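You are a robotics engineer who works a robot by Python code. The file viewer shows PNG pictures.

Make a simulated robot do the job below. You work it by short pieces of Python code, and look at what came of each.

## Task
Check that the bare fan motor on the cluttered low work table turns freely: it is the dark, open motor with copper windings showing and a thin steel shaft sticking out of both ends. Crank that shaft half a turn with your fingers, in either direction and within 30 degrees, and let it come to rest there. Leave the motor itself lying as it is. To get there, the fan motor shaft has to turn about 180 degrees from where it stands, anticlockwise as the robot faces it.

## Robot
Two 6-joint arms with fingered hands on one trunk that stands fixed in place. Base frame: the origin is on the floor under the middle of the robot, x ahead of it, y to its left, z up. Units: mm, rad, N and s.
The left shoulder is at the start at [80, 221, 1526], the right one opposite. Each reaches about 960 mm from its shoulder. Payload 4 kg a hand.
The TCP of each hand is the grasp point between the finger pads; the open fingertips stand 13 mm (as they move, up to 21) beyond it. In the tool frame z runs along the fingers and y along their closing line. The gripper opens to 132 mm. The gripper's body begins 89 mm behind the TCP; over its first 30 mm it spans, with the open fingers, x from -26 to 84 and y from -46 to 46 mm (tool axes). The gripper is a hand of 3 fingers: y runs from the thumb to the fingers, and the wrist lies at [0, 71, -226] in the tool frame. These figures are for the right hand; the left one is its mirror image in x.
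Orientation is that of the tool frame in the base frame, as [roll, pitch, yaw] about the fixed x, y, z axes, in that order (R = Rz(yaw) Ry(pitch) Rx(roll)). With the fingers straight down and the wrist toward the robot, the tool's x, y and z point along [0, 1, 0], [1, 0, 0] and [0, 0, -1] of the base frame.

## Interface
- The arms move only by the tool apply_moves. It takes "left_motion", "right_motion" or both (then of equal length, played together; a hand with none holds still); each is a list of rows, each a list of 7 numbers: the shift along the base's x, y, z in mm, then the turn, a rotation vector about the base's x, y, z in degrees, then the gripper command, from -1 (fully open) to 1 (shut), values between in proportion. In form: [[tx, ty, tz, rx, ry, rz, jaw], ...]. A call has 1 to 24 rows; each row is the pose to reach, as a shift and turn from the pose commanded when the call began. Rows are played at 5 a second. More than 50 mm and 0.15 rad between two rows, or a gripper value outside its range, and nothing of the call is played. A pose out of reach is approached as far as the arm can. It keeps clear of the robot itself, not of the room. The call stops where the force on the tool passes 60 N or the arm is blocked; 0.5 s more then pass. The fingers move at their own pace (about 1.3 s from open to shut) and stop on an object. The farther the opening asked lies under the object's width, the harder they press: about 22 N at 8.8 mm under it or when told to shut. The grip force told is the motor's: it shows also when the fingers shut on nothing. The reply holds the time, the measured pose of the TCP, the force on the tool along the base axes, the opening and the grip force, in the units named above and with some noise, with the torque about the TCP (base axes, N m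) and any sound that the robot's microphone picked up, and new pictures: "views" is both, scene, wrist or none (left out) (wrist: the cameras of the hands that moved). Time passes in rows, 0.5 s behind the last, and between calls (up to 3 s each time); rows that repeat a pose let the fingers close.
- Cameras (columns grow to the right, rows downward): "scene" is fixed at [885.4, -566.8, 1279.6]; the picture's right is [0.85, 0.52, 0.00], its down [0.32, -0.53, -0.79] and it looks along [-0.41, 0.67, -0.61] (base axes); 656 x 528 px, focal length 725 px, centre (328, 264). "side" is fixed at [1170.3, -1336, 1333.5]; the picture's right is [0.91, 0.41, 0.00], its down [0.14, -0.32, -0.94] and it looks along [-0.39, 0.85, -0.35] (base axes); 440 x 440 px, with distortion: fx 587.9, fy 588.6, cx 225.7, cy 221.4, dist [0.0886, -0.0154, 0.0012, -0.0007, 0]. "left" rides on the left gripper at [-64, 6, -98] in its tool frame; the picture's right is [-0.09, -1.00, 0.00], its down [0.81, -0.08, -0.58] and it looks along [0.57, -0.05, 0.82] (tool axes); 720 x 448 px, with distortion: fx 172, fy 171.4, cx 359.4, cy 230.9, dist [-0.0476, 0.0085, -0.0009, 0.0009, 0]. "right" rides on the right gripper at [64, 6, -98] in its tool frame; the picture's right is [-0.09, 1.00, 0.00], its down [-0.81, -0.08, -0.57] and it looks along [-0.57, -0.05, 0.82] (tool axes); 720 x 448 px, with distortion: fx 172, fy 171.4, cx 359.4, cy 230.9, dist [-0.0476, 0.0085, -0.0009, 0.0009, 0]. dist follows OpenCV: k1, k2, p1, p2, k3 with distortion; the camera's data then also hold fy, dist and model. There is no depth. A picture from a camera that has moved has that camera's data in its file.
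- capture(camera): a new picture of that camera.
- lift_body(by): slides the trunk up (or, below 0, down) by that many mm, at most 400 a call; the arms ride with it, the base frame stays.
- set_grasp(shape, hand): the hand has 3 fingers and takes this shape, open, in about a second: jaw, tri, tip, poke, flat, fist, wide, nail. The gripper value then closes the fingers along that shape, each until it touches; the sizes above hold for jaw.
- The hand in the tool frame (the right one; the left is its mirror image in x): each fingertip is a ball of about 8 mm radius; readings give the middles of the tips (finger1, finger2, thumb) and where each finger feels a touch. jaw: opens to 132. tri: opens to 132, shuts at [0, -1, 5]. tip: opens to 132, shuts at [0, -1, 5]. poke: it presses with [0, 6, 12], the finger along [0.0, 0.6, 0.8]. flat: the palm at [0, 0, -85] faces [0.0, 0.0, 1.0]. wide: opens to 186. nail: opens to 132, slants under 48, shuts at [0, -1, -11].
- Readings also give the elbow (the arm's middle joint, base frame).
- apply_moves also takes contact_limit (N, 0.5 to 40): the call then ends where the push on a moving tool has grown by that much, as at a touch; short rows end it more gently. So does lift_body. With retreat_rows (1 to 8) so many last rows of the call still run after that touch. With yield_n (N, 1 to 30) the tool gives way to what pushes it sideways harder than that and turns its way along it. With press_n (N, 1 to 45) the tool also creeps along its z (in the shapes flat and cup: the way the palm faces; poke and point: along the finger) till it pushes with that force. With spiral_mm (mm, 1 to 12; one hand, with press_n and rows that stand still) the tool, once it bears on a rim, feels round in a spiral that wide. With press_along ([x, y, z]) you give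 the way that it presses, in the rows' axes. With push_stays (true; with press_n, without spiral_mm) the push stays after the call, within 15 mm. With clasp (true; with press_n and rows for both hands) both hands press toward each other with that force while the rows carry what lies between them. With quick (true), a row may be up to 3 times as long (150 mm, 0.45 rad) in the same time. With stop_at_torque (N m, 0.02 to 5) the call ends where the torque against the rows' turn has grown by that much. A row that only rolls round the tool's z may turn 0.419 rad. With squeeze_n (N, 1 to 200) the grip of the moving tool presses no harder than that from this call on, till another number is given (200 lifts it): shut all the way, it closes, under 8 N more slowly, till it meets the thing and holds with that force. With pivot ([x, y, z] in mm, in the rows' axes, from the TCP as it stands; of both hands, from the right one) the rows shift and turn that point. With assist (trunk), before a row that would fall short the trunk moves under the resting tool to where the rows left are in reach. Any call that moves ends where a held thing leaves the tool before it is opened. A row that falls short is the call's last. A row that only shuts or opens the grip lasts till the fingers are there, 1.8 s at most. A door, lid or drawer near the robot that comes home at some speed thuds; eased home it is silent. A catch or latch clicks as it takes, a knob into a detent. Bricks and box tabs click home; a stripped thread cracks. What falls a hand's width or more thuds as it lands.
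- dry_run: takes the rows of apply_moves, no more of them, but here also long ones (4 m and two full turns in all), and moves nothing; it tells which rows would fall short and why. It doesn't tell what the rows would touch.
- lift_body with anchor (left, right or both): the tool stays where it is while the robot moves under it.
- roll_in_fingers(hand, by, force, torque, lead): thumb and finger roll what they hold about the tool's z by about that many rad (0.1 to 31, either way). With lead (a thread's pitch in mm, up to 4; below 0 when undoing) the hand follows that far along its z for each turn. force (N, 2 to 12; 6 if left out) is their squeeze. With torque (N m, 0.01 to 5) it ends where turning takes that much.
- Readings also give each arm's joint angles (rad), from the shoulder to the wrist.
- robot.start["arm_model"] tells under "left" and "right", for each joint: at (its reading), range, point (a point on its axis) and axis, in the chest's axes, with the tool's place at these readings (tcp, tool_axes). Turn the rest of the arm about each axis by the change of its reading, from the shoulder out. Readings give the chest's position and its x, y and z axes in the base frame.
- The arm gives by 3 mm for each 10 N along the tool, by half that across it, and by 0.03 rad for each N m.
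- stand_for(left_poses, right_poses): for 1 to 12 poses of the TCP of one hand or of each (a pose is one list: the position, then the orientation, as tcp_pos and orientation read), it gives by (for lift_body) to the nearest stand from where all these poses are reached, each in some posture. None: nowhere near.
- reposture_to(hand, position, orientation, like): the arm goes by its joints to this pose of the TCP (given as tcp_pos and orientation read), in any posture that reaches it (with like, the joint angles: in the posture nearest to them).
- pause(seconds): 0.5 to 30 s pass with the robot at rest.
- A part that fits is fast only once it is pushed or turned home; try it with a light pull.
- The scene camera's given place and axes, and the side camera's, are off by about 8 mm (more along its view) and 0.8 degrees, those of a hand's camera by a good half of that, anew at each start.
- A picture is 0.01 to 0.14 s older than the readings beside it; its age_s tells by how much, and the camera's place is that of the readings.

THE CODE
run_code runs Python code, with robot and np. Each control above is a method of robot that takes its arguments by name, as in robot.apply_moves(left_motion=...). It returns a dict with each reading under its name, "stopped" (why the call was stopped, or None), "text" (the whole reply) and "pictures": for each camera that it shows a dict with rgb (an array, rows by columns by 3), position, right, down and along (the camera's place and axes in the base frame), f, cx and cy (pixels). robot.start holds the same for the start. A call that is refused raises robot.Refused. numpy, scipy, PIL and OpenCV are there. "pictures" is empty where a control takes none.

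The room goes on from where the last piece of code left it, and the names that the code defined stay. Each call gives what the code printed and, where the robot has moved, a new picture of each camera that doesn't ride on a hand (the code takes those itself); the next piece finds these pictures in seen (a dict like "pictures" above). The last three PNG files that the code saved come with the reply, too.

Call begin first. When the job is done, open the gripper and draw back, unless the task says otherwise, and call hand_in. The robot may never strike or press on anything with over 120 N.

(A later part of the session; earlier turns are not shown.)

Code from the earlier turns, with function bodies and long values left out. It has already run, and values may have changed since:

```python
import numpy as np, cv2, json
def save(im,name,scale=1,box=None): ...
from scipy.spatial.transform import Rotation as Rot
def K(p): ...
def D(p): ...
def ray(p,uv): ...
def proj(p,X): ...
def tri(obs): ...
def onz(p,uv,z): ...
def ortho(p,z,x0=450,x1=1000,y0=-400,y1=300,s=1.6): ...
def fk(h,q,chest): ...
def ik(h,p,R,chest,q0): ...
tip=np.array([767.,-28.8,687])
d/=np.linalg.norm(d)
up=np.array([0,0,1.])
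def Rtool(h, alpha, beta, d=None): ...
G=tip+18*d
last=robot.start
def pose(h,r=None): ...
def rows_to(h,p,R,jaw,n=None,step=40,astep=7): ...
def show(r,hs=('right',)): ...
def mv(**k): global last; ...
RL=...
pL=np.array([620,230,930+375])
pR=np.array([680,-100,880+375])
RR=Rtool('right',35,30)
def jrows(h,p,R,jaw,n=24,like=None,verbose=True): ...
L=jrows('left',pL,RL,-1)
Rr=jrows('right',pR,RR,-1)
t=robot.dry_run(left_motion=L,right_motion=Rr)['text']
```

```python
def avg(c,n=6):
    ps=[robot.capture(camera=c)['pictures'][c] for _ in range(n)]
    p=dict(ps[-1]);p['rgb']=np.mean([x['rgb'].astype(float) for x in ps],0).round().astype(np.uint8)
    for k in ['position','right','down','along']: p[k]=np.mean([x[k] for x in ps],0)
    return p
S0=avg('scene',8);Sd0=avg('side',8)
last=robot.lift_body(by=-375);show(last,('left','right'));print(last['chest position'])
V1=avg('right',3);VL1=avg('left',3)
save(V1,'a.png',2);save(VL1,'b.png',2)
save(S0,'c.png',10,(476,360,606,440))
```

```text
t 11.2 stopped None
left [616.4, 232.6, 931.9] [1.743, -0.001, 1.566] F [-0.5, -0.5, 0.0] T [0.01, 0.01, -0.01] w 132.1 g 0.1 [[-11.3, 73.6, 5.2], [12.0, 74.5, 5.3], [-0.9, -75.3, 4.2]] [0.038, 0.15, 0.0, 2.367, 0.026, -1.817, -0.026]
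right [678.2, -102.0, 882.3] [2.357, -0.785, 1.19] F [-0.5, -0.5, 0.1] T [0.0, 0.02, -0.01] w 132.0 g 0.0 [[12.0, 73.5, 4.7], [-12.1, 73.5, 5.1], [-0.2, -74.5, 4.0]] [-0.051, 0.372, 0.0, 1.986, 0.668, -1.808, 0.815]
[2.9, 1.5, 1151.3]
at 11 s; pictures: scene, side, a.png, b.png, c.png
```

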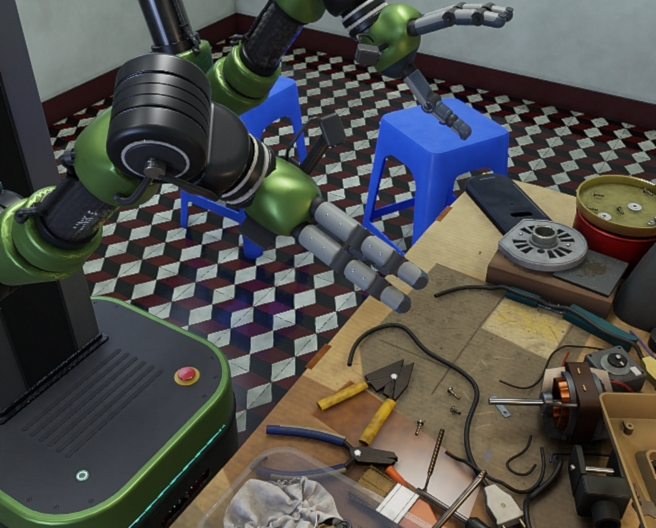

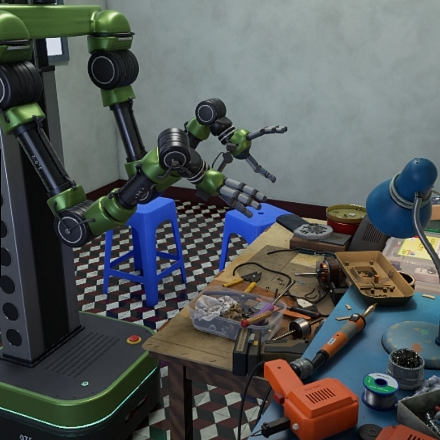

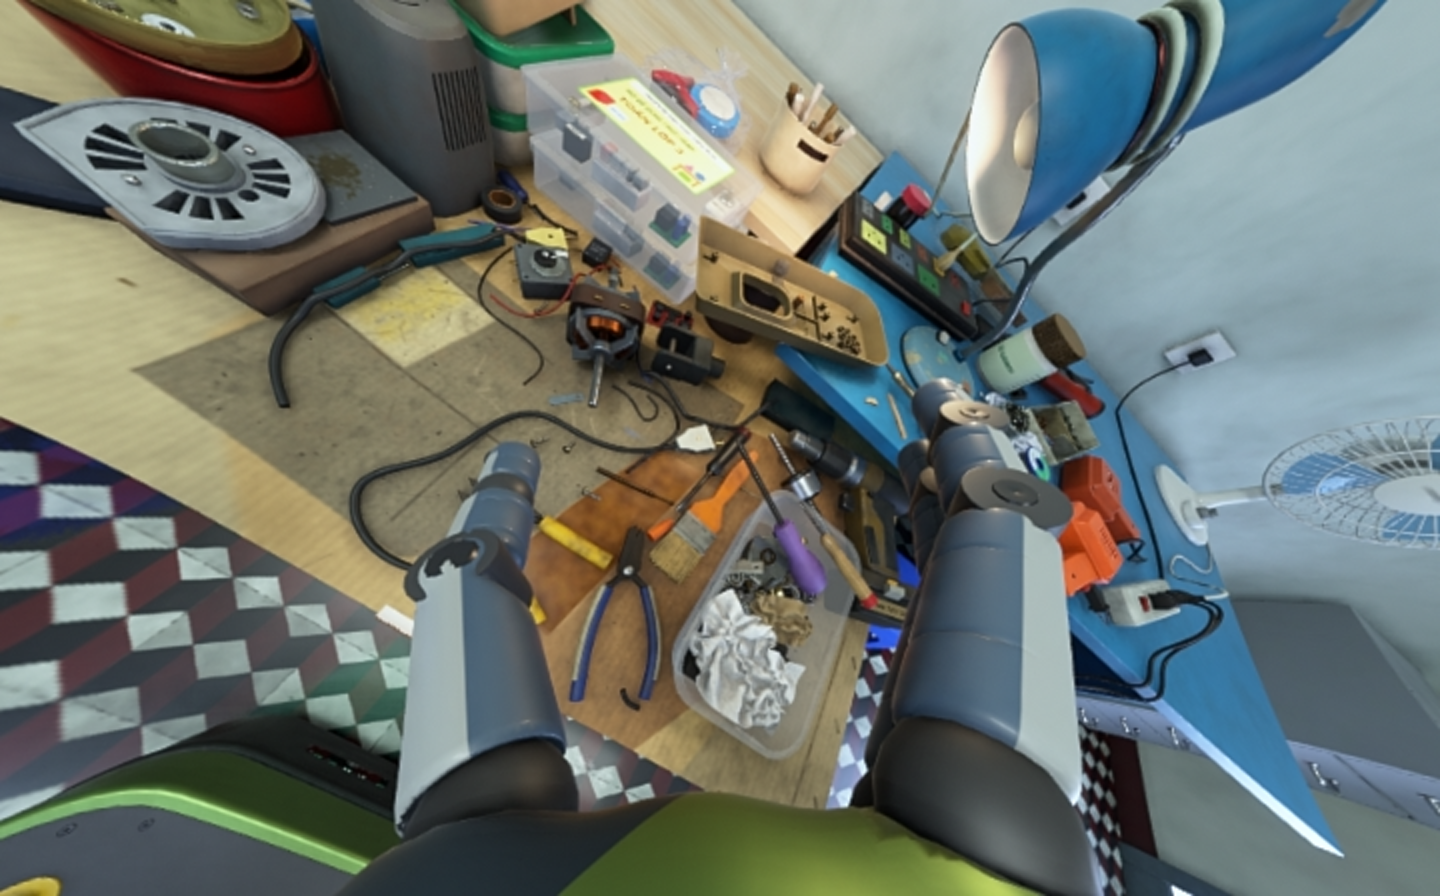

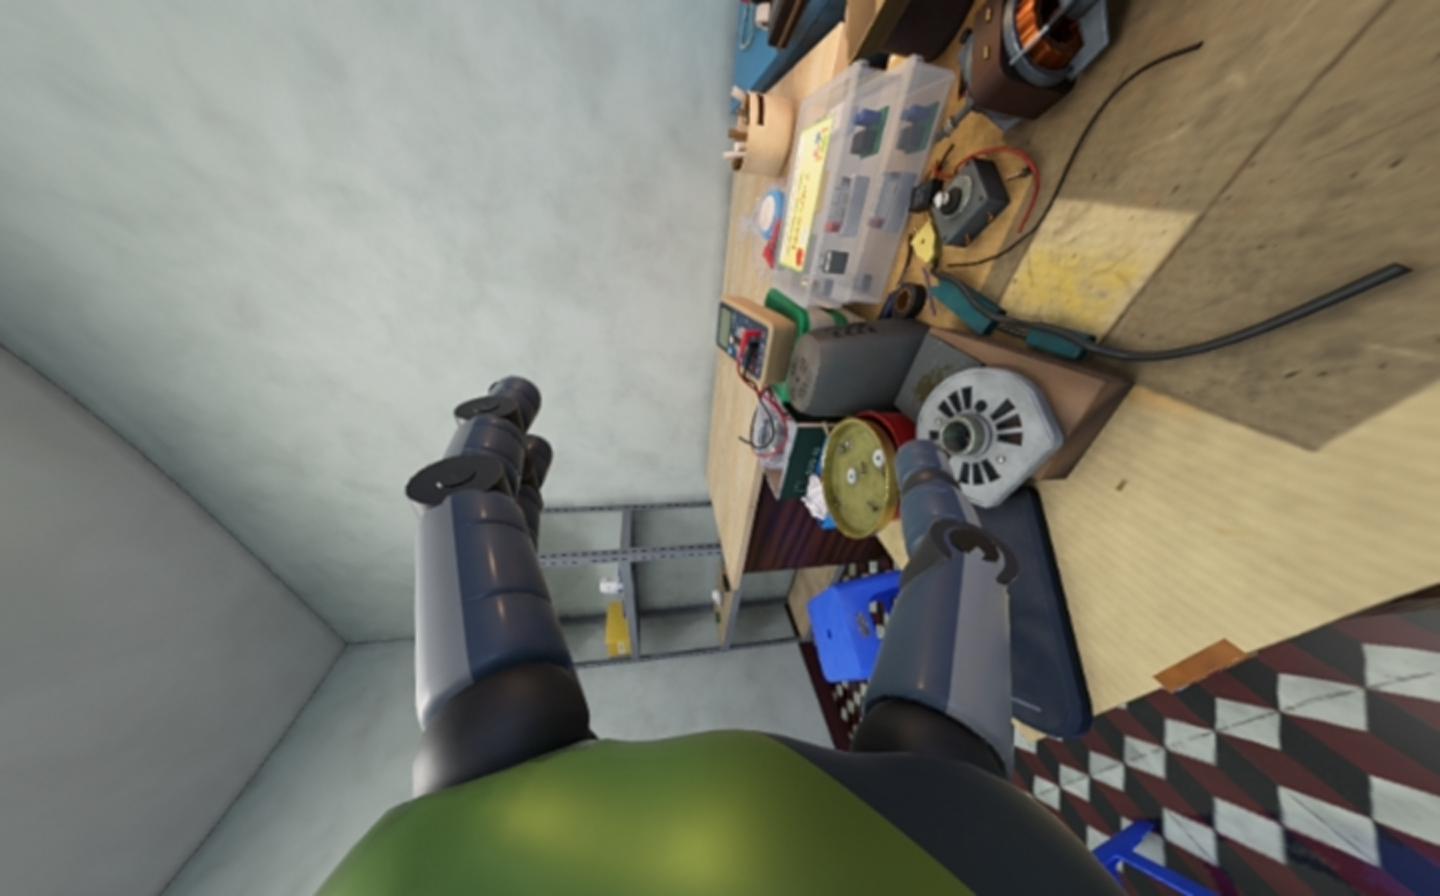

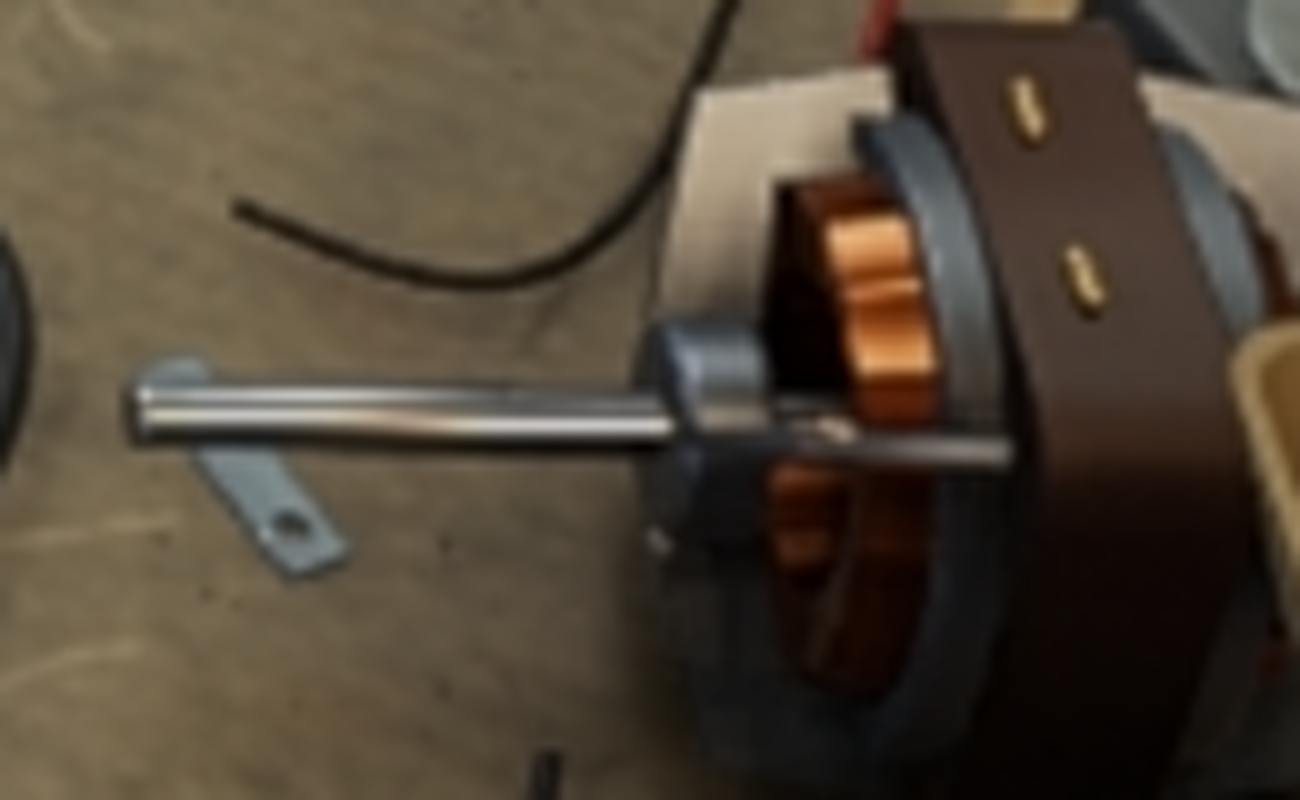

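```python
ims=[]
def still(h,jaw,n=2,**k): return mv(**{h+'_motion':[[0,0,0,0,0,0,jaw]]*n},**k)
for sh in ['tip','tri','jaw']:
    last=robot.set_grasp(shape=sh,hand='right');show(last)
    for j in [0.6,0.85,1]:
        r=still('right',j,3,views='both');show(r)
        if j==0.85: ims.append(np.hstack([r['pictures']['right']['rgb'][130:448,200:520],r['pictures']['scene']['rgb'][60:378,190:510]]))
save(np.vstack(ims),'a.png',1.6)
```

```text
t 12.1 stopped None
right [678.2, -103.2, 881.1] [2.357, -0.785, 1.19] F [1.2, 0.2, 0.0] T [-0.02, 0.0, 0.02] w 132.0 g 0.0 [[12.0, 73.5, 4.7], [-12.1, 73.5, 5.1], [-0.2, -74.5, 4.0]] [-0.051, 0.372, 0.0, 1.986, 0.668, -1.806, 0.815]
t 14.8 stopped None
right [678.2, -103.2, 880.9] [2.357, -0.785, 1.19] F [-0.2, 0.4, -0.5] T [0.03, -0.04, 0.02] w 25.3 g 0.1 [[12.1, 21.3, 4.9], [-11.9, 21.5, 4.8], [0.0, -22.0, 5.3]] [-0.051, 0.372, 0.0, 1.984, 0.668, -1.806, 0.813]
t 16.2 stopped None
right [678.2, -103.2, 880.9] [2.357, -0.785, 1.19] F [0.3, -0.3, 0.8] T [-0.02, 0.0, -0.01] w 8.2 g 0.1 [[11.8, 12.6, 6.2], [-11.6, 12.8, 5.5], [-0.4, -14.6, 4.1]] [-0.051, 0.372, 0.0, 1.984, 0.668, -1.806, 0.813]
t 17.4 stopped None
right [678.2, -103.2, 880.9] [2.357, -0.785, 1.19] F [0.7, 0.6, -0.5] T [0.01, 0.02, -0.02] w 0.0 g 21.9 [[12.1, 2.0, 2.9], [-11.4, 2.7, 3.4], [-0.1, -2.6, 0.9]] [-0.051, 0.372, 0.0, 1.984, 0.668, -1.806, 0.813]
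t 18.3 stopped None
right [678.2, -103.2, 880.9] [2.357, -0.785, 1.19] F [-0.3, 0.4, -0.6] T [0.01, -0.01, -0.01] w 131.3 g 0.0 [[12.0, 71.2, 5.9], [-12.6, 71.3, 6.2], [0.3, -68.0, 6.9]] [-0.051, 0.372, 0.0, 1.984, 0.668, -1.806, 0.813]
t 20.9 stopped None
right [678.2, -103.2, 880.9] [2.357, -0.785, 1.19] F [0.3, -0.2, 0.7] T [0.0, 0.0, -0.04] w 27.5 g 0.0 [[11.9, 20.5, 4.9], [-12.4, 21.0, 5.3], [-0.4, -23.1, 4.0]] [-0.051, 0.372, 0.0, 1.984, 0.668, -1.806, 0.813]
t 22.3 stopped None
right [678.2, -103.2, 880.9] [2.357, -0.785, 1.19] F [0.5, -0.1, -0.2] T [0.01, -0.02, 0.02] w 10.1 g 0.0 [[11.6, 11.7, 5.3], [-11.7, 11.7, 4.5], [-0.3, -13.9, 4.4]] [-0.051, 0.372, 0.0, 1.984, 0.668, -1.806, 0.813]
t 23.7 stopped None
right [678.2, -103.2, 880.9] [2.357, -0.785, 1.19] F [-0.5, 0.7, -0.2] T [0.01, -0.02, 0.03] w 0.0 g 21.9 [[12.7, 2.4, 3.9], [-11.8, 1.9, 4.5], [-0.3, -1.2, 1.1]] [-0.051, 0.372, 0.0, 1.984, 0.668, -1.806, 0.813]
t 24.6 stopped None
right [678.2, -103.2, 880.9] [2.357, -0.785, 1.19] F [-1.1, -0.5, -0.1] T [-0.05, -0.01, 0.0] w 130.9 g 0.1 [[12.3, 68.4, 8.1], [-12.4, 68.2, 8.1], [0.1, -67.5, 7.5]] [-0.051, 0.372, 0.0, 1.984, 0.668, -1.806, 0.813]
t 27.4 stopped None
right [678.2, -103.2, 880.9] [2.357, -0.785, 1.19] F [-0.4, -0.7, 0.1] T [0.02, 0.0, -0.02] w 25.8 g 0.0 [[12.0, 20.9, 4.7], [-12.2, 21.2, 5.1], [-0.2, -21.7, 4.2]] [-0.051, 0.372, 0.0, 1.984, 0.668, -1.806, 0.813]
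t 29.0 stopped None
right [678.2, -103.2, 880.9] [2.357, -0.785, 1.19] F [-0.1, 1.5, 0.4] T [-0.02, 0.03, -0.01] w 8.1 g 0.1 [[12.0, 12.3, 5.3], [-11.5, 11.6, 4.7], [0.1, -11.4, 3.8]] [-0.051, 0.372, 0.0, 1.984, 0.668, -1.806, 0.813]
t 30.2 stopped None
right [678.2, -103.2, 880.9] [2.357, -0.785, 1.19] F [0.5, 0.6, 0.4] T [0.0, 0.03, 0.01] w 0.1 g 22.4 [[11.8, 2.6, 3.9], [-11.6, 3.2, 3.9], [0.3, 0.2, 0.6]] [-0.051, 0.372, 0.0, 1.984, 0.668, -1.806, 0.813]
at 30 s; pictures: scene, side, a.png
```

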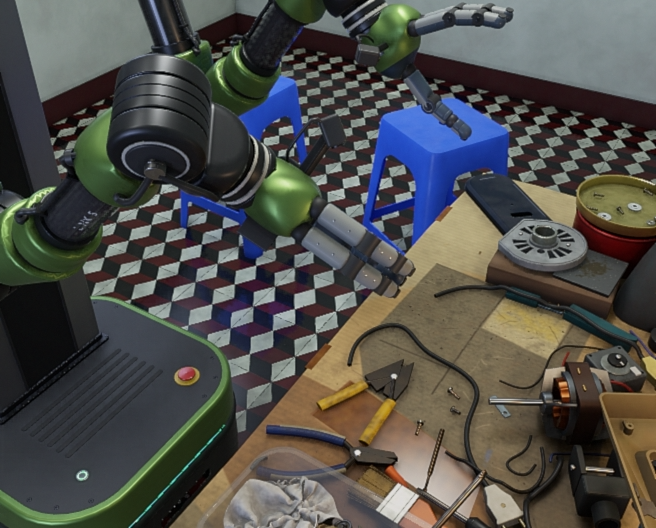

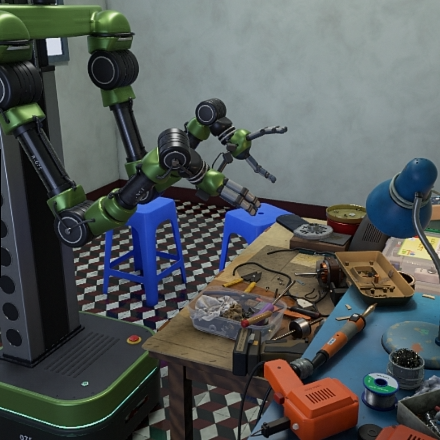

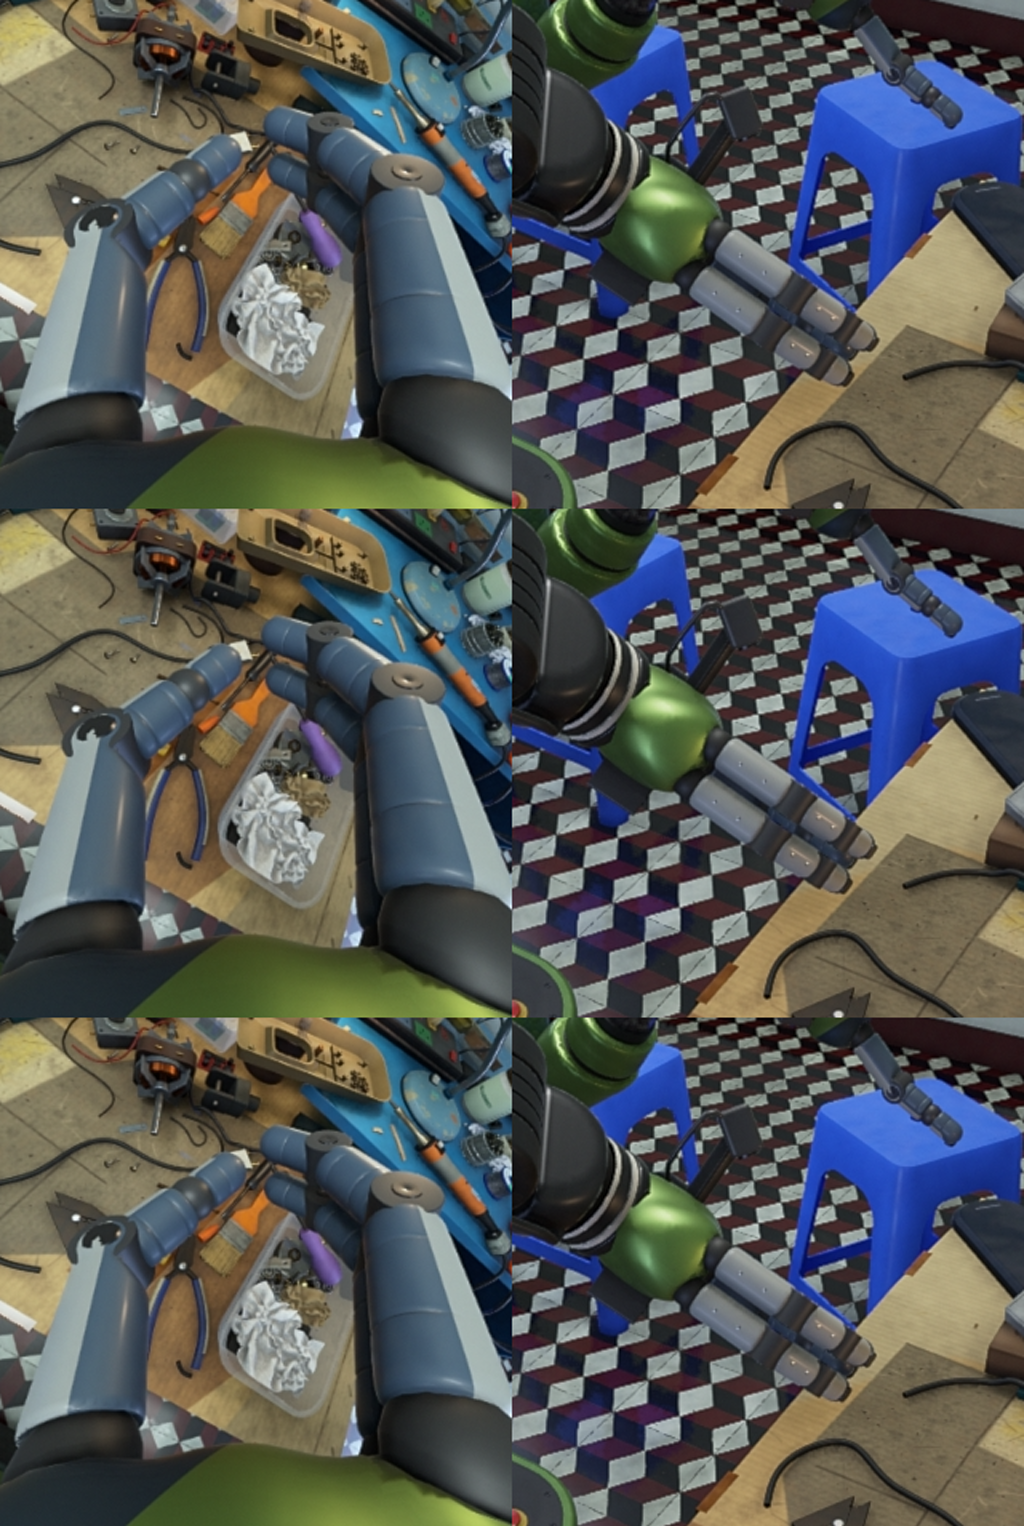

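```python
still('right',0.4,3)
R1=Rtool('right',65,20);p1=G+np.array([0,0,0])-R1[:,2]*95
rows=jrows('right',p1,R1,0.4,16)
print((np.array(rows)[1::2,:3]+pose('right')[0]).round())
t=robot.dry_run(right_motion=rows)['text'];print(t)
if 'fall short' not in t:
    show(mv(right_motion=rows,contact_limit=10))
    V2=avg('right',4);save(V2,'a.png',2);print(proj(V2,[tip,tip+58*d]))
```

```text
right ik [-0.26  0.67  0.    1.32  0.47 -1.74  1.18] 0.0 min z 767.9068202657205
[[691. -94. 865.]
 [703. -84. 849.]
 [712. -73. 834.]
 [720. -62. 819.]
 [726. -51. 805.]
 [730. -39. 792.]
 [732. -28. 779.]
 [732. -16. 768.]]
every row is in reach
right fingertips at the last pose, as now bent (base frame): [[759.0, -29.0, 779.0], [742.0, -44.0, 769.0], [721.0, 8.0, 755.0]]
t 38.4 stopped None
right [732.9, -13.6, 768.7] [2.753, -0.414, 0.735] F [1.0, -0.6, -0.3] T [-0.04, -0.01, 0.01] w 39.3 g 0.0 [[12.4, 27.6, 5.2], [-12.8, 28.7, 5.2], [-0.1, -28.8, 4.0]] [-0.271, 0.663, 0.0, 1.335, 0.468, -1.744, 1.18]
[[361.48681953 197.48665039]
 [357.16734777 145.11418389]]
at 38 s; pictures: scene, side, a.png
```

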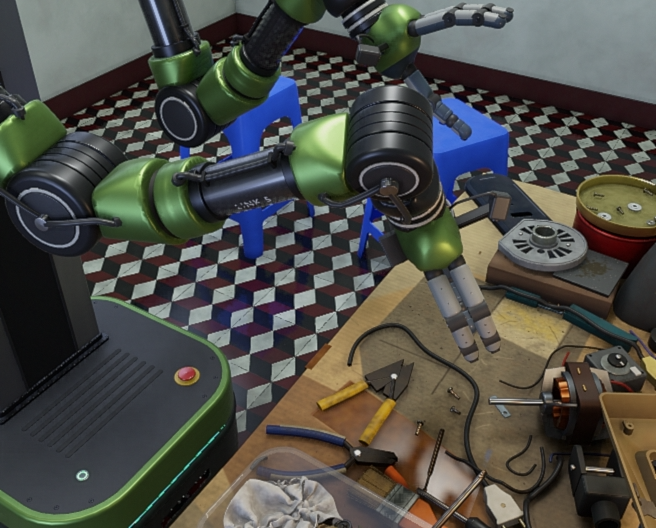

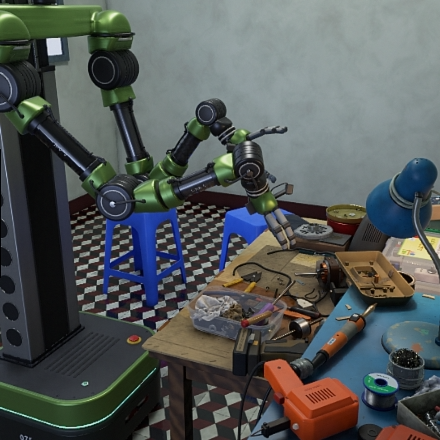

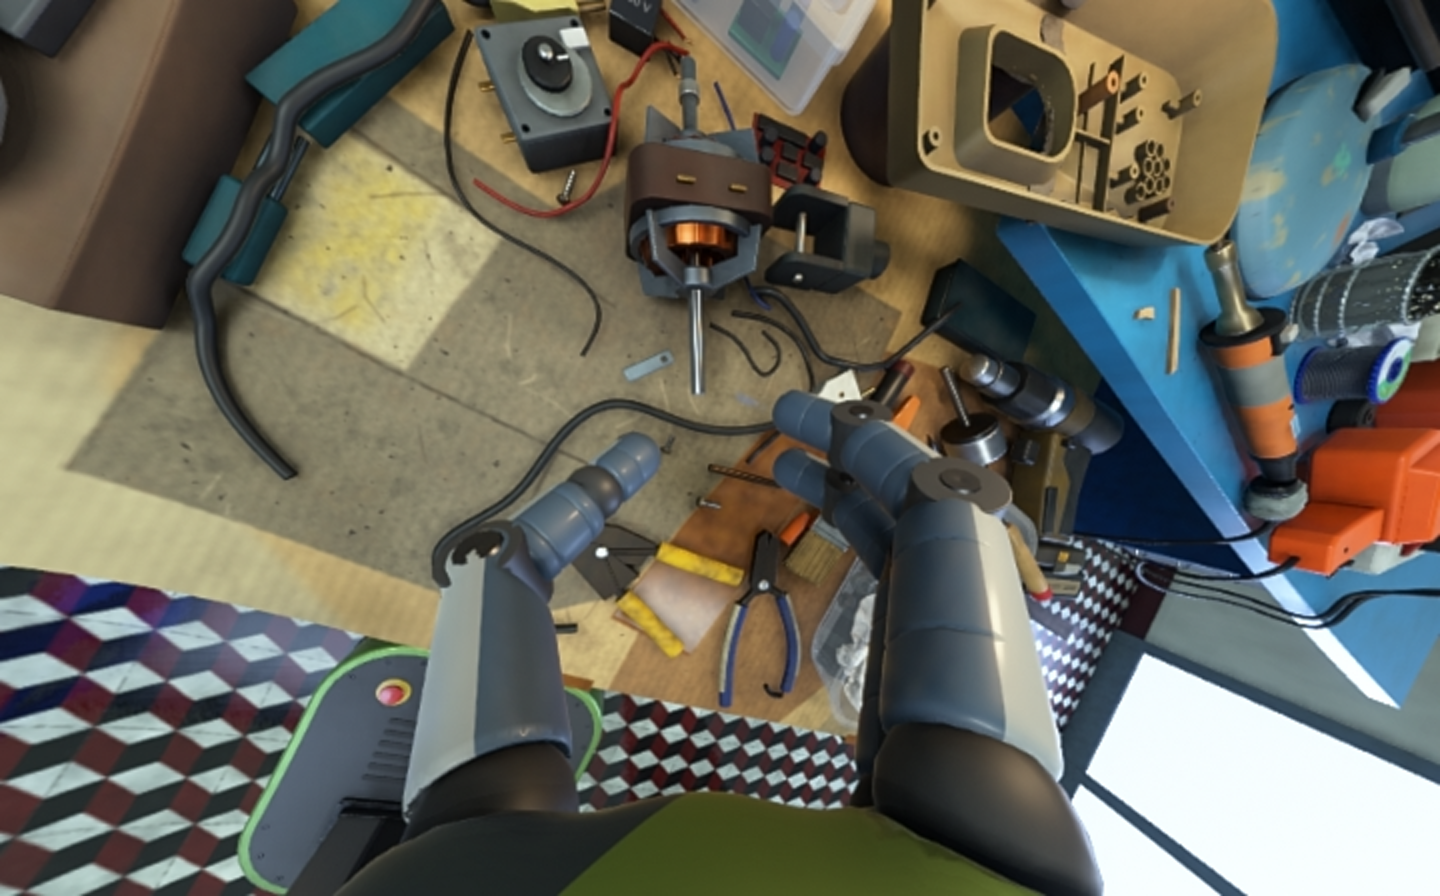

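```python
save(V2,'a.png',7,(300,15,400,205))
def goto(h,p,R,jaw,n=None,limit=8,check=True,**k):
    rows=rows_to(h,p,R,jaw,n,step=20,astep=5)
    if check:
        t=robot.dry_run(**{h+'_motion':rows})['text']
        if 'fall short' in t: print(t);raise RuntimeError('short')
    if limit: k['contact_limit']=limit
    r=mv(**{h+'_motion':rows},**k);show(r,(h,))
    if r['stopped']: raise RuntimeError(r['text'])
    return r
G=tip+18*d+np.array([-7,10,0])
R_=Rtool('right',65,50);goto('right',G-R_[:,2]*60+np.array([0,0,15]),R_,0.4);V3=avg('right',4)
R_=Rtool('right',60,0);goto('right',G-R_[:,2]*60,R_,0.4);V4=avg('right',4)
save(V3,'b.png',2);save(V4,'c.png',2)
```

```text
t 40.5 stopped None
right [731.4, 13.4, 736.1] [2.226, -0.275, 0.918] F [0.1, 0.0, -0.5] T [-0.02, -0.01, 0.0] w 39.7 g 0.1 [[12.4, 27.6, 5.2], [-12.8, 28.7, 5.2], [-0.1, -28.8, 4.0]] [-0.492, 0.59, 0.0, 1.279, -0.086, -1.529, 1.164]
t 43.0 stopped None
right [750.7, -28.5, 739.7] [3.139, -0.523, 0.577] F [0.2, -1.1, 0.3] T [0.01, -0.02, -0.01] w 39.7 g 0.1 [[12.4, 27.6, 5.2], [-12.8, 28.7, 5.2], [-0.1, -28.8, 4.0]] [-0.119, 0.717, 0.0, 1.094, 0.845, -1.669, 1.068]
at 43 s; pictures: scene, side, a.png, b.png, c.png
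```

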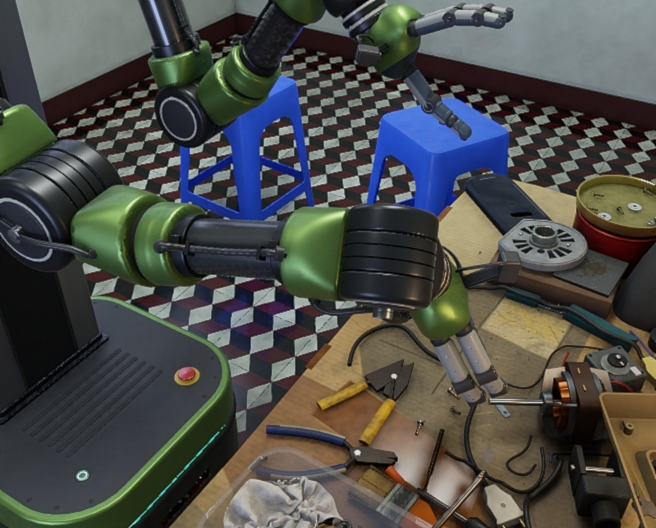

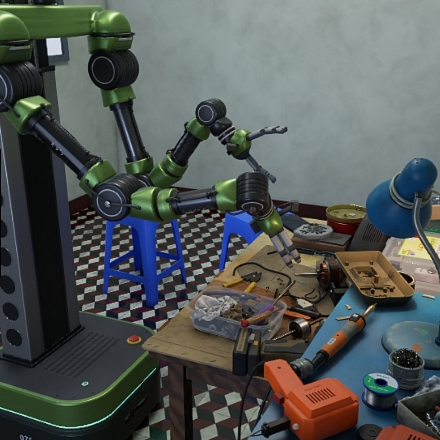

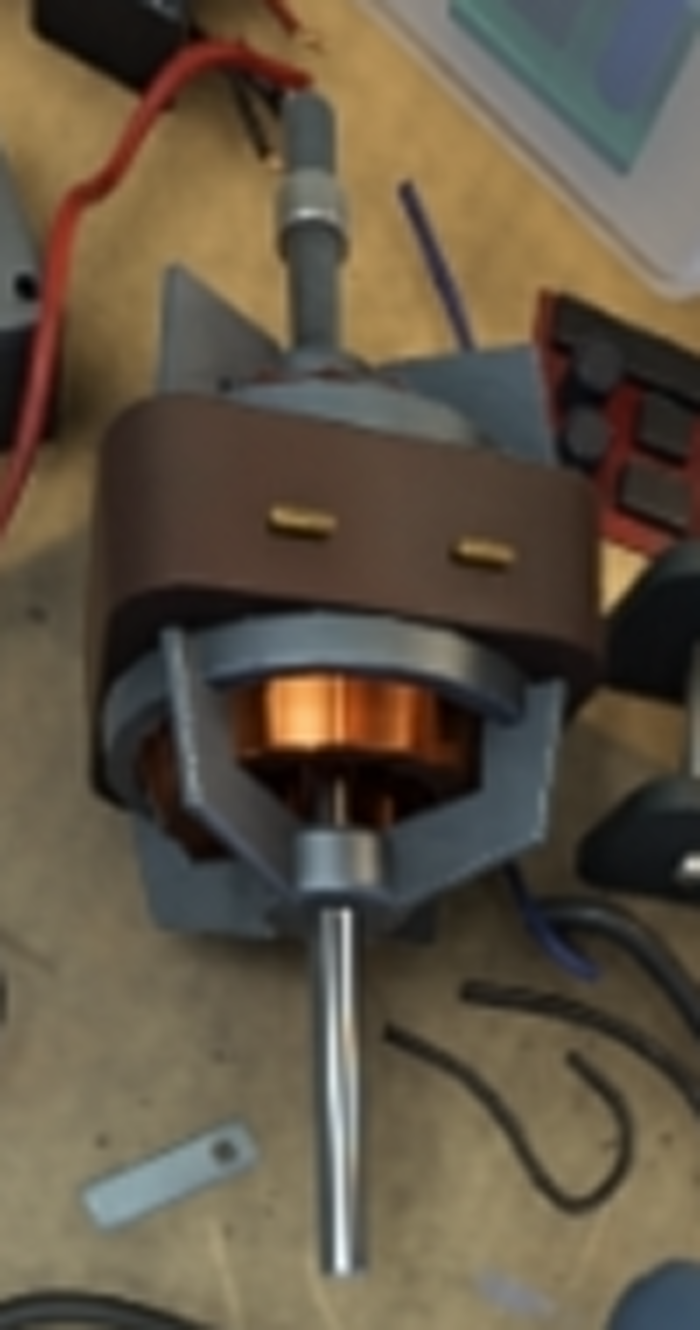

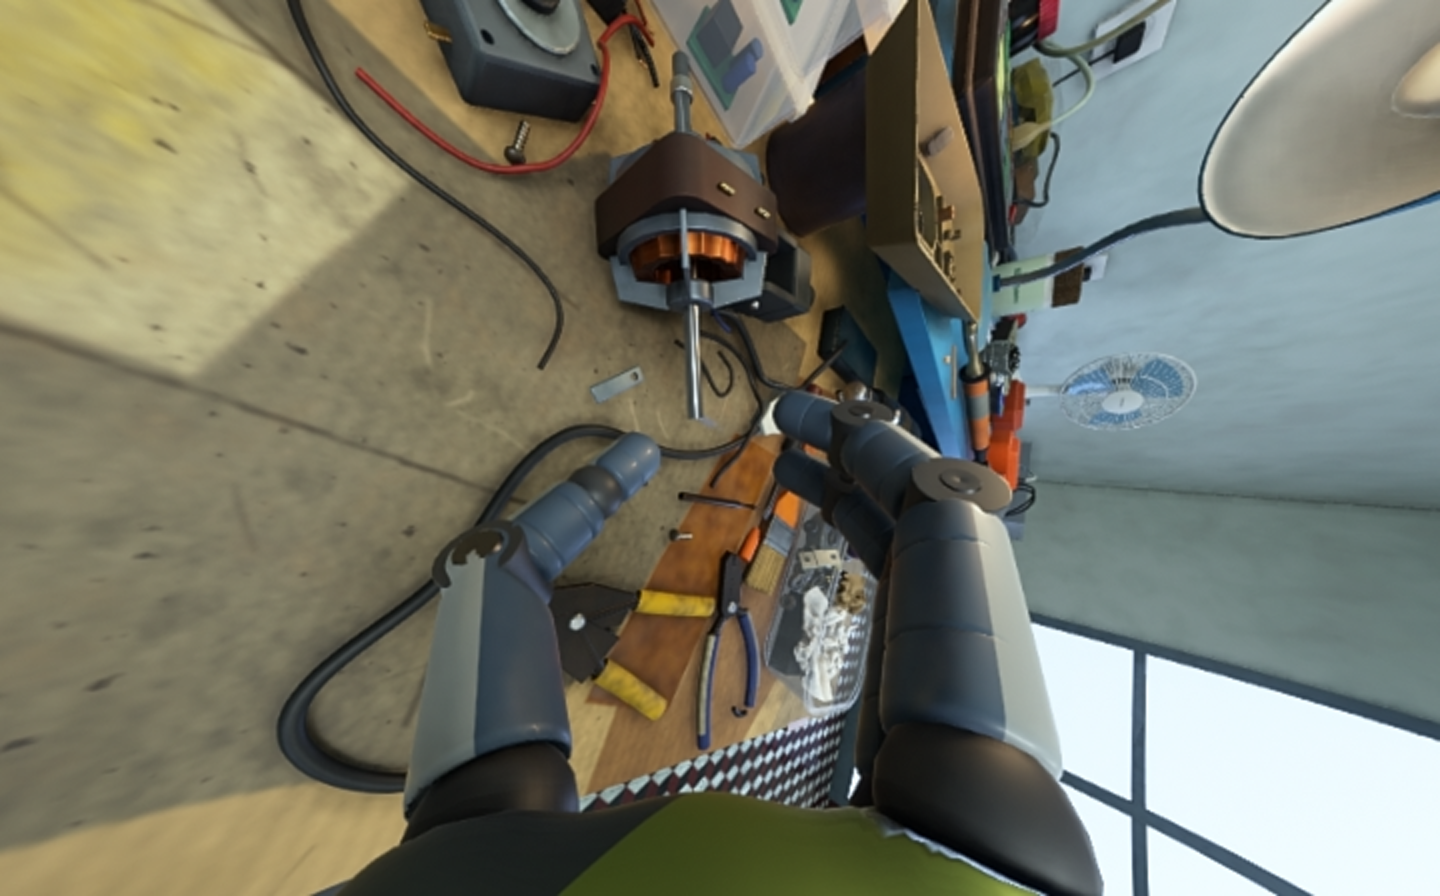

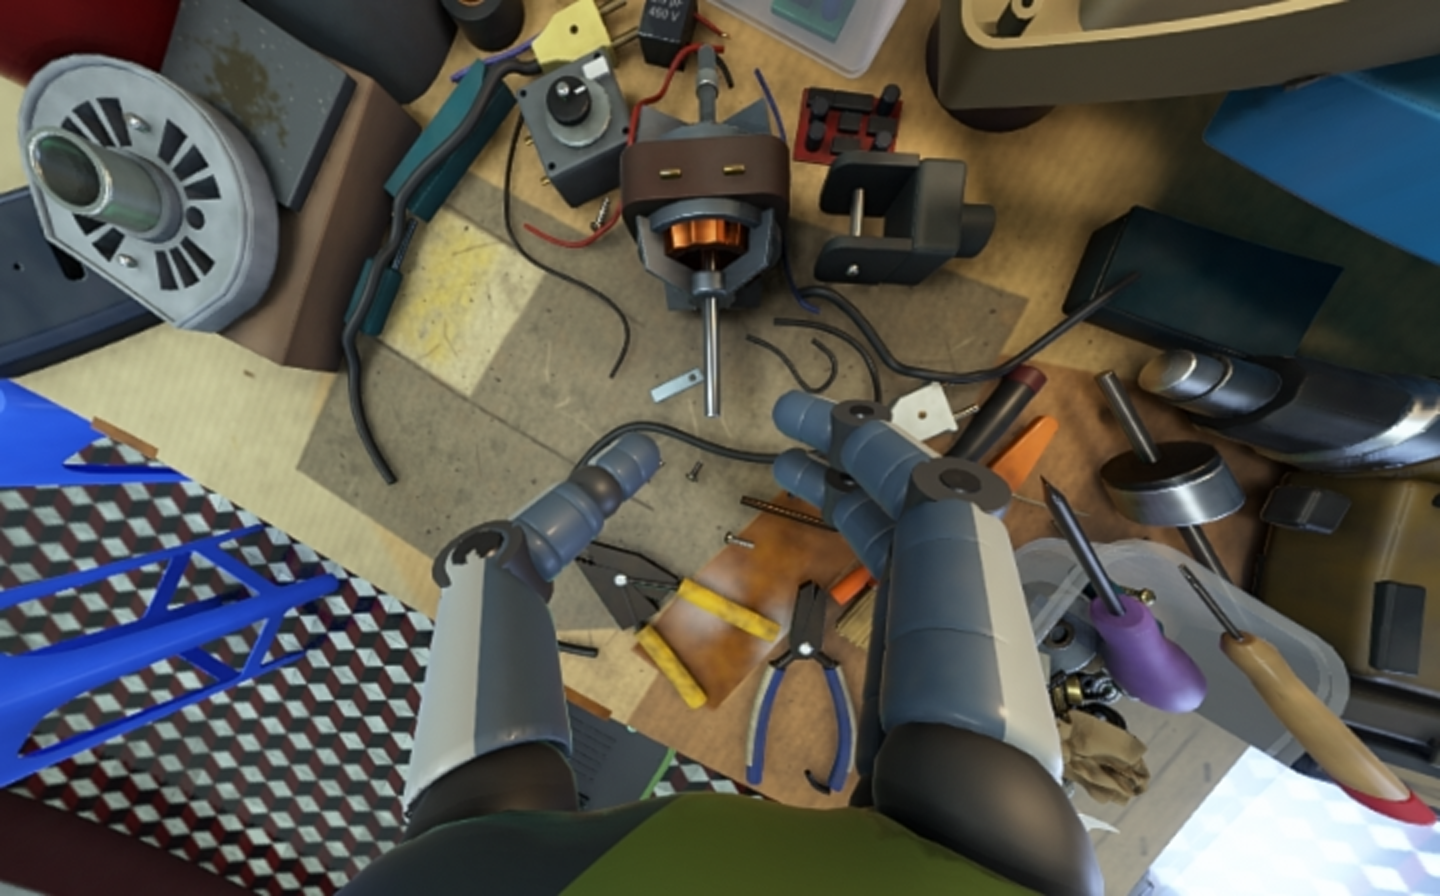

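```python
def crop(p,box,s,grid=10):
    im=cv2.resize(np.ascontiguousarray(p['rgb'][box[1]:box[3],box[0]:box[2]]),None,fx=s,fy=s,interpolation=cv2.INTER_CUBIC)
    if grid:
        for x in range(int(np.ceil(box[0]/grid)*grid),box[2],grid):
            X=int((x-box[0]+.5)*s);cv2.line(im,(X,0),(X,8),(0,255,0),1);cv2.putText(im,str(x),(X-12,20),0,0.4,(0,255,0),1)
        for y in range(int(np.ceil(box[1]/grid)*grid),box[3],grid):
            Y=int((y-box[1]+.5)*s);cv2.line(im,(0,Y),(8,Y),(0,255,0),1);cv2.putText(im,str(y),(10,Y+4),0,0.4,(0,255,0),1)
    return im
save(np.hstack([crop(v,(325,120,375,220),10) for v in (V2,V3,V4)]),'a.png')
save(np.hstack([crop(v,(325,15,375,85),10) for v in (V2,V3,V4)]),'b.png')
```

```text
at 43 s; pictures: a.png, b.png
```

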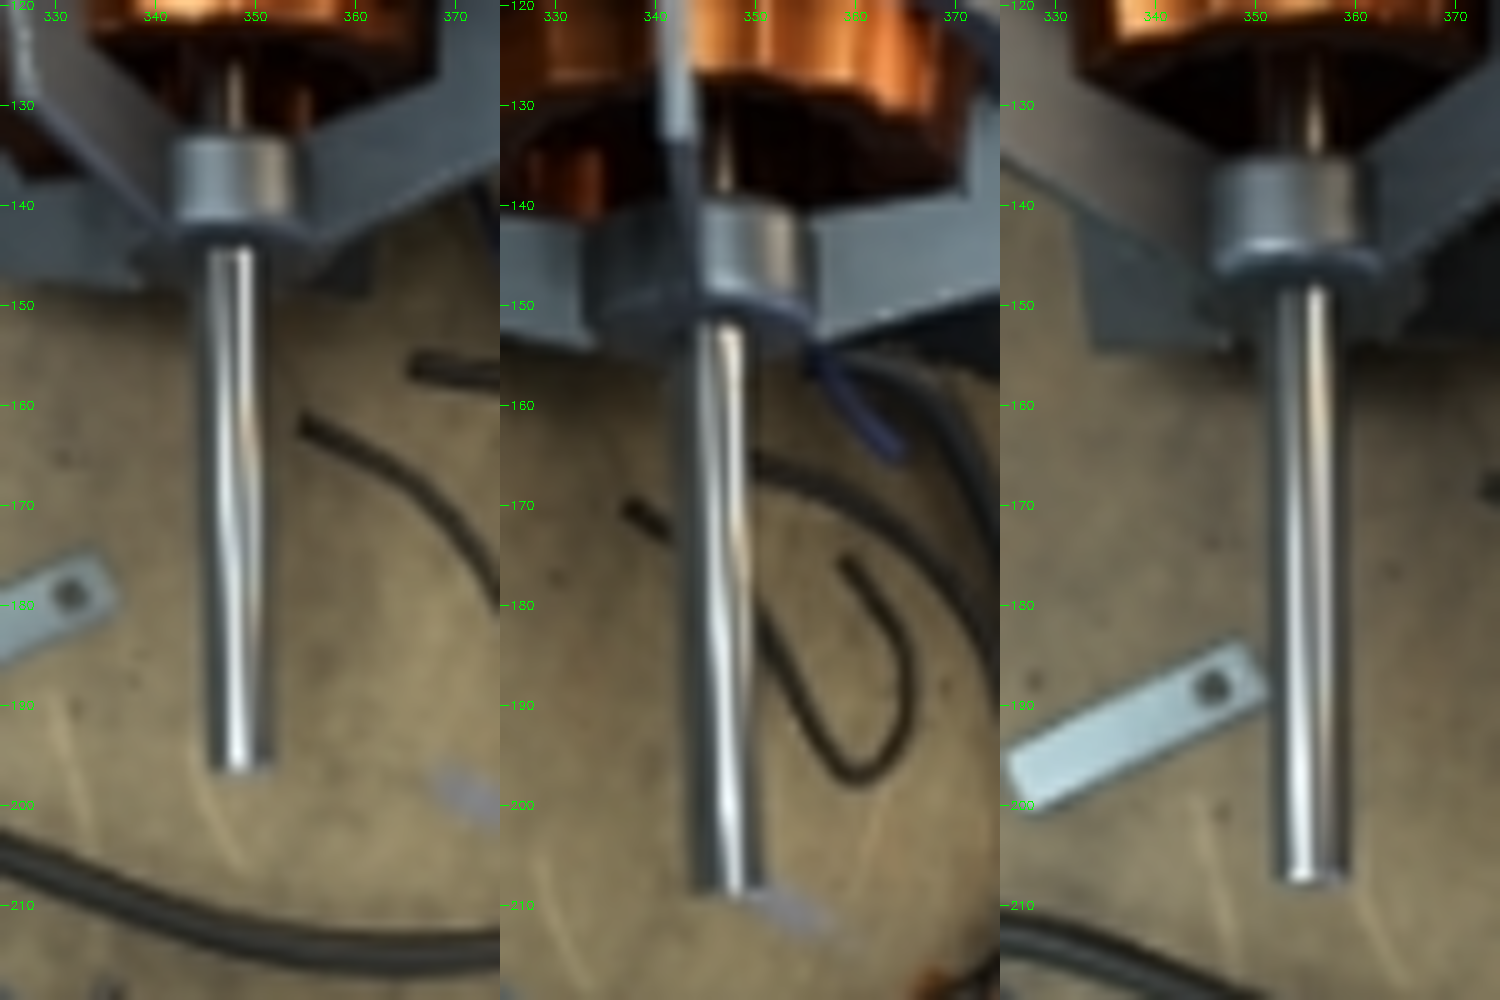

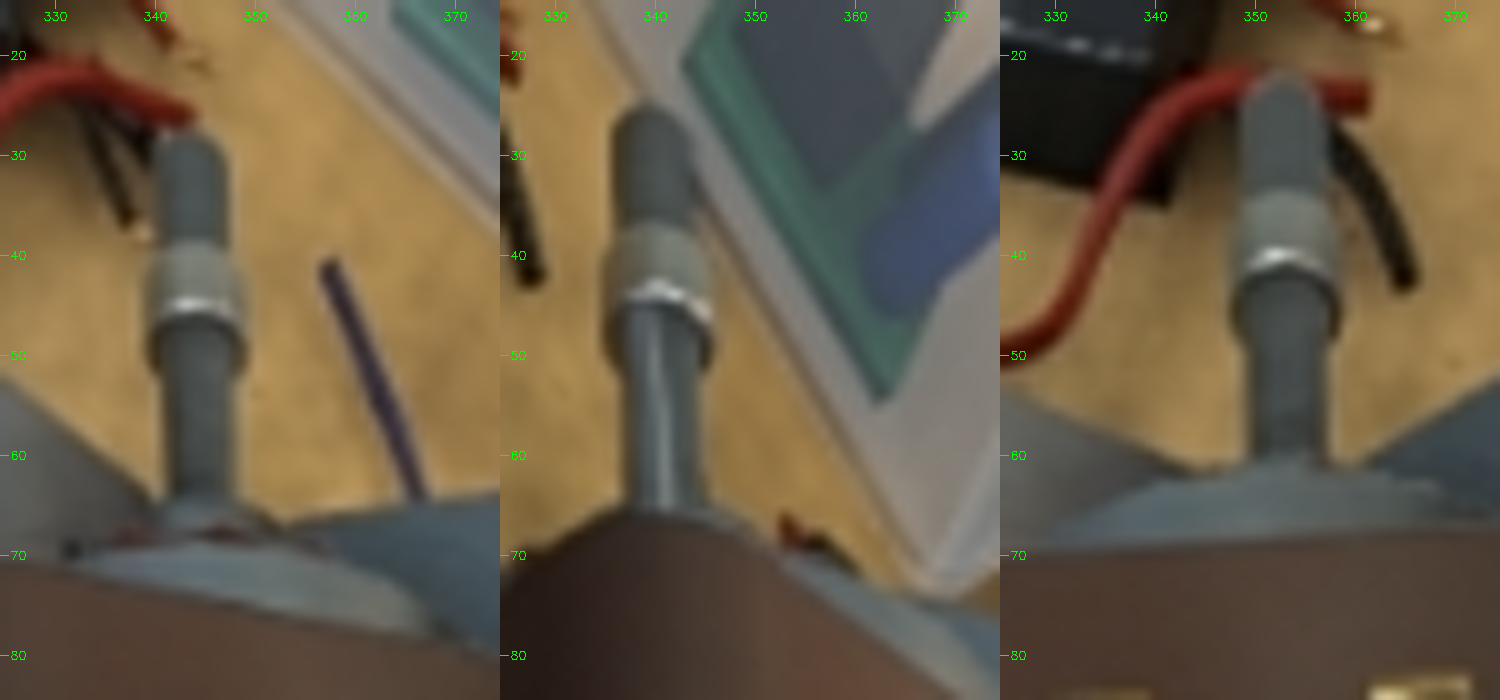

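```python
obs={'tip':[(348.6,196.4),(347.1,208.8),(355.8,207.6)],
     'hub':[(347.5,145.7),(345.3,152.6),(355.0,149.6)],
     'collar':[(344.1,49.6),(340.3,48.3),(353.0,45.2)],
     'rear':[(343.5,30.3),(339.6,28.0),(352.4,25.0)]}
X={}
for k,o in obs.items():
    X[k],e=tri(list(zip((V2,V3,V4),o)));print(k,X[k],e)
print('dir',(X['rear']-X['tip'])/np.linalg.norm(X['rear']-X['tip']))
p,R=pose('right')
ft=np.array(last['right_fingertips'])@R.T+p
im=crop(V4,(290,180,440,270),8)
for f in ft:
    uv=proj(V4,f)[0];dist=np.linalg.norm(f-V4['position'])
    c=((uv-[290,180]+.5)*8).astype(int);cv2.circle(im,tuple(map(int,c)),int(8*172*8/dist),(255,255,0),1)
save(im,'a.png')
print(last['text'])
```

```text
tip [761.1 -15.5 684.4] [0.2, 0.3, 0.3]
hub [810.   11.7 685.1] [0.3, 0.0, 0.3]
collar [895.6  60.3 684.7] [0.3, 0.3, 0.2]
rear [911.2  69.3 685.1] [0.3, 0.5, 0.3]
dir [0.87065287 0.49188117 0.00406034]
t: 43.0
left_tcp_pos: [616.6, 232.9, 930.3]
left_orientation: [1.746, -0.001, 1.563]
left_contact_force: [0.6, -0.5, -0.3]
left_ft_torque: [-0.03, 0.0, 0.01]
left_grip_width: 132.1
left_grasp_force: 0.2
left_shape: jaw
left_fingertips: [[-11.3, 73.6, 5.2], [12.0, 74.5, 5.3], [-0.9, -75.3, 4.2]]
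left_joint angles: [0.038, 0.148, 0.0, 2.368, 0.026, -1.815, -0.026]
left_elbow: [175.6, 223.0, 786.8]
right_tcp_pos: [750.7, -28.5, 739.7]
right_orientation: [3.139, -0.523, 0.577]
right_contact_force: [0.2, -1.1, 0.3]
right_ft_torque: [0.01, -0.02, -0.01]
right_grip_width: 39.7
right_grasp_force: 0.1
right_shape: jaw
right_fingertips: [[12.4, 27.6, 5.2], [-12.8, 28.7, 5.2], [-0.1, -28.8, 4.0]]
right_joint angles: [-0.119, 0.717, 0.0, 1.094, 0.845, -1.669, 1.068]
right_elbow: [353.8, -186.9, 894.2]
right joints allow a turn about the tool's z of: [1.745, -4.189]
trunk travel left (down, up): [-404.0, 436.0]
chest position: [3.4, 0.2, 1151.4]
chest axes: [[1.0, 0.0, -0.003], [0.0, 1.0, -0.0001], [0.003, 0.0001, 1.0]]
at 43 s; pictures: a.png
```

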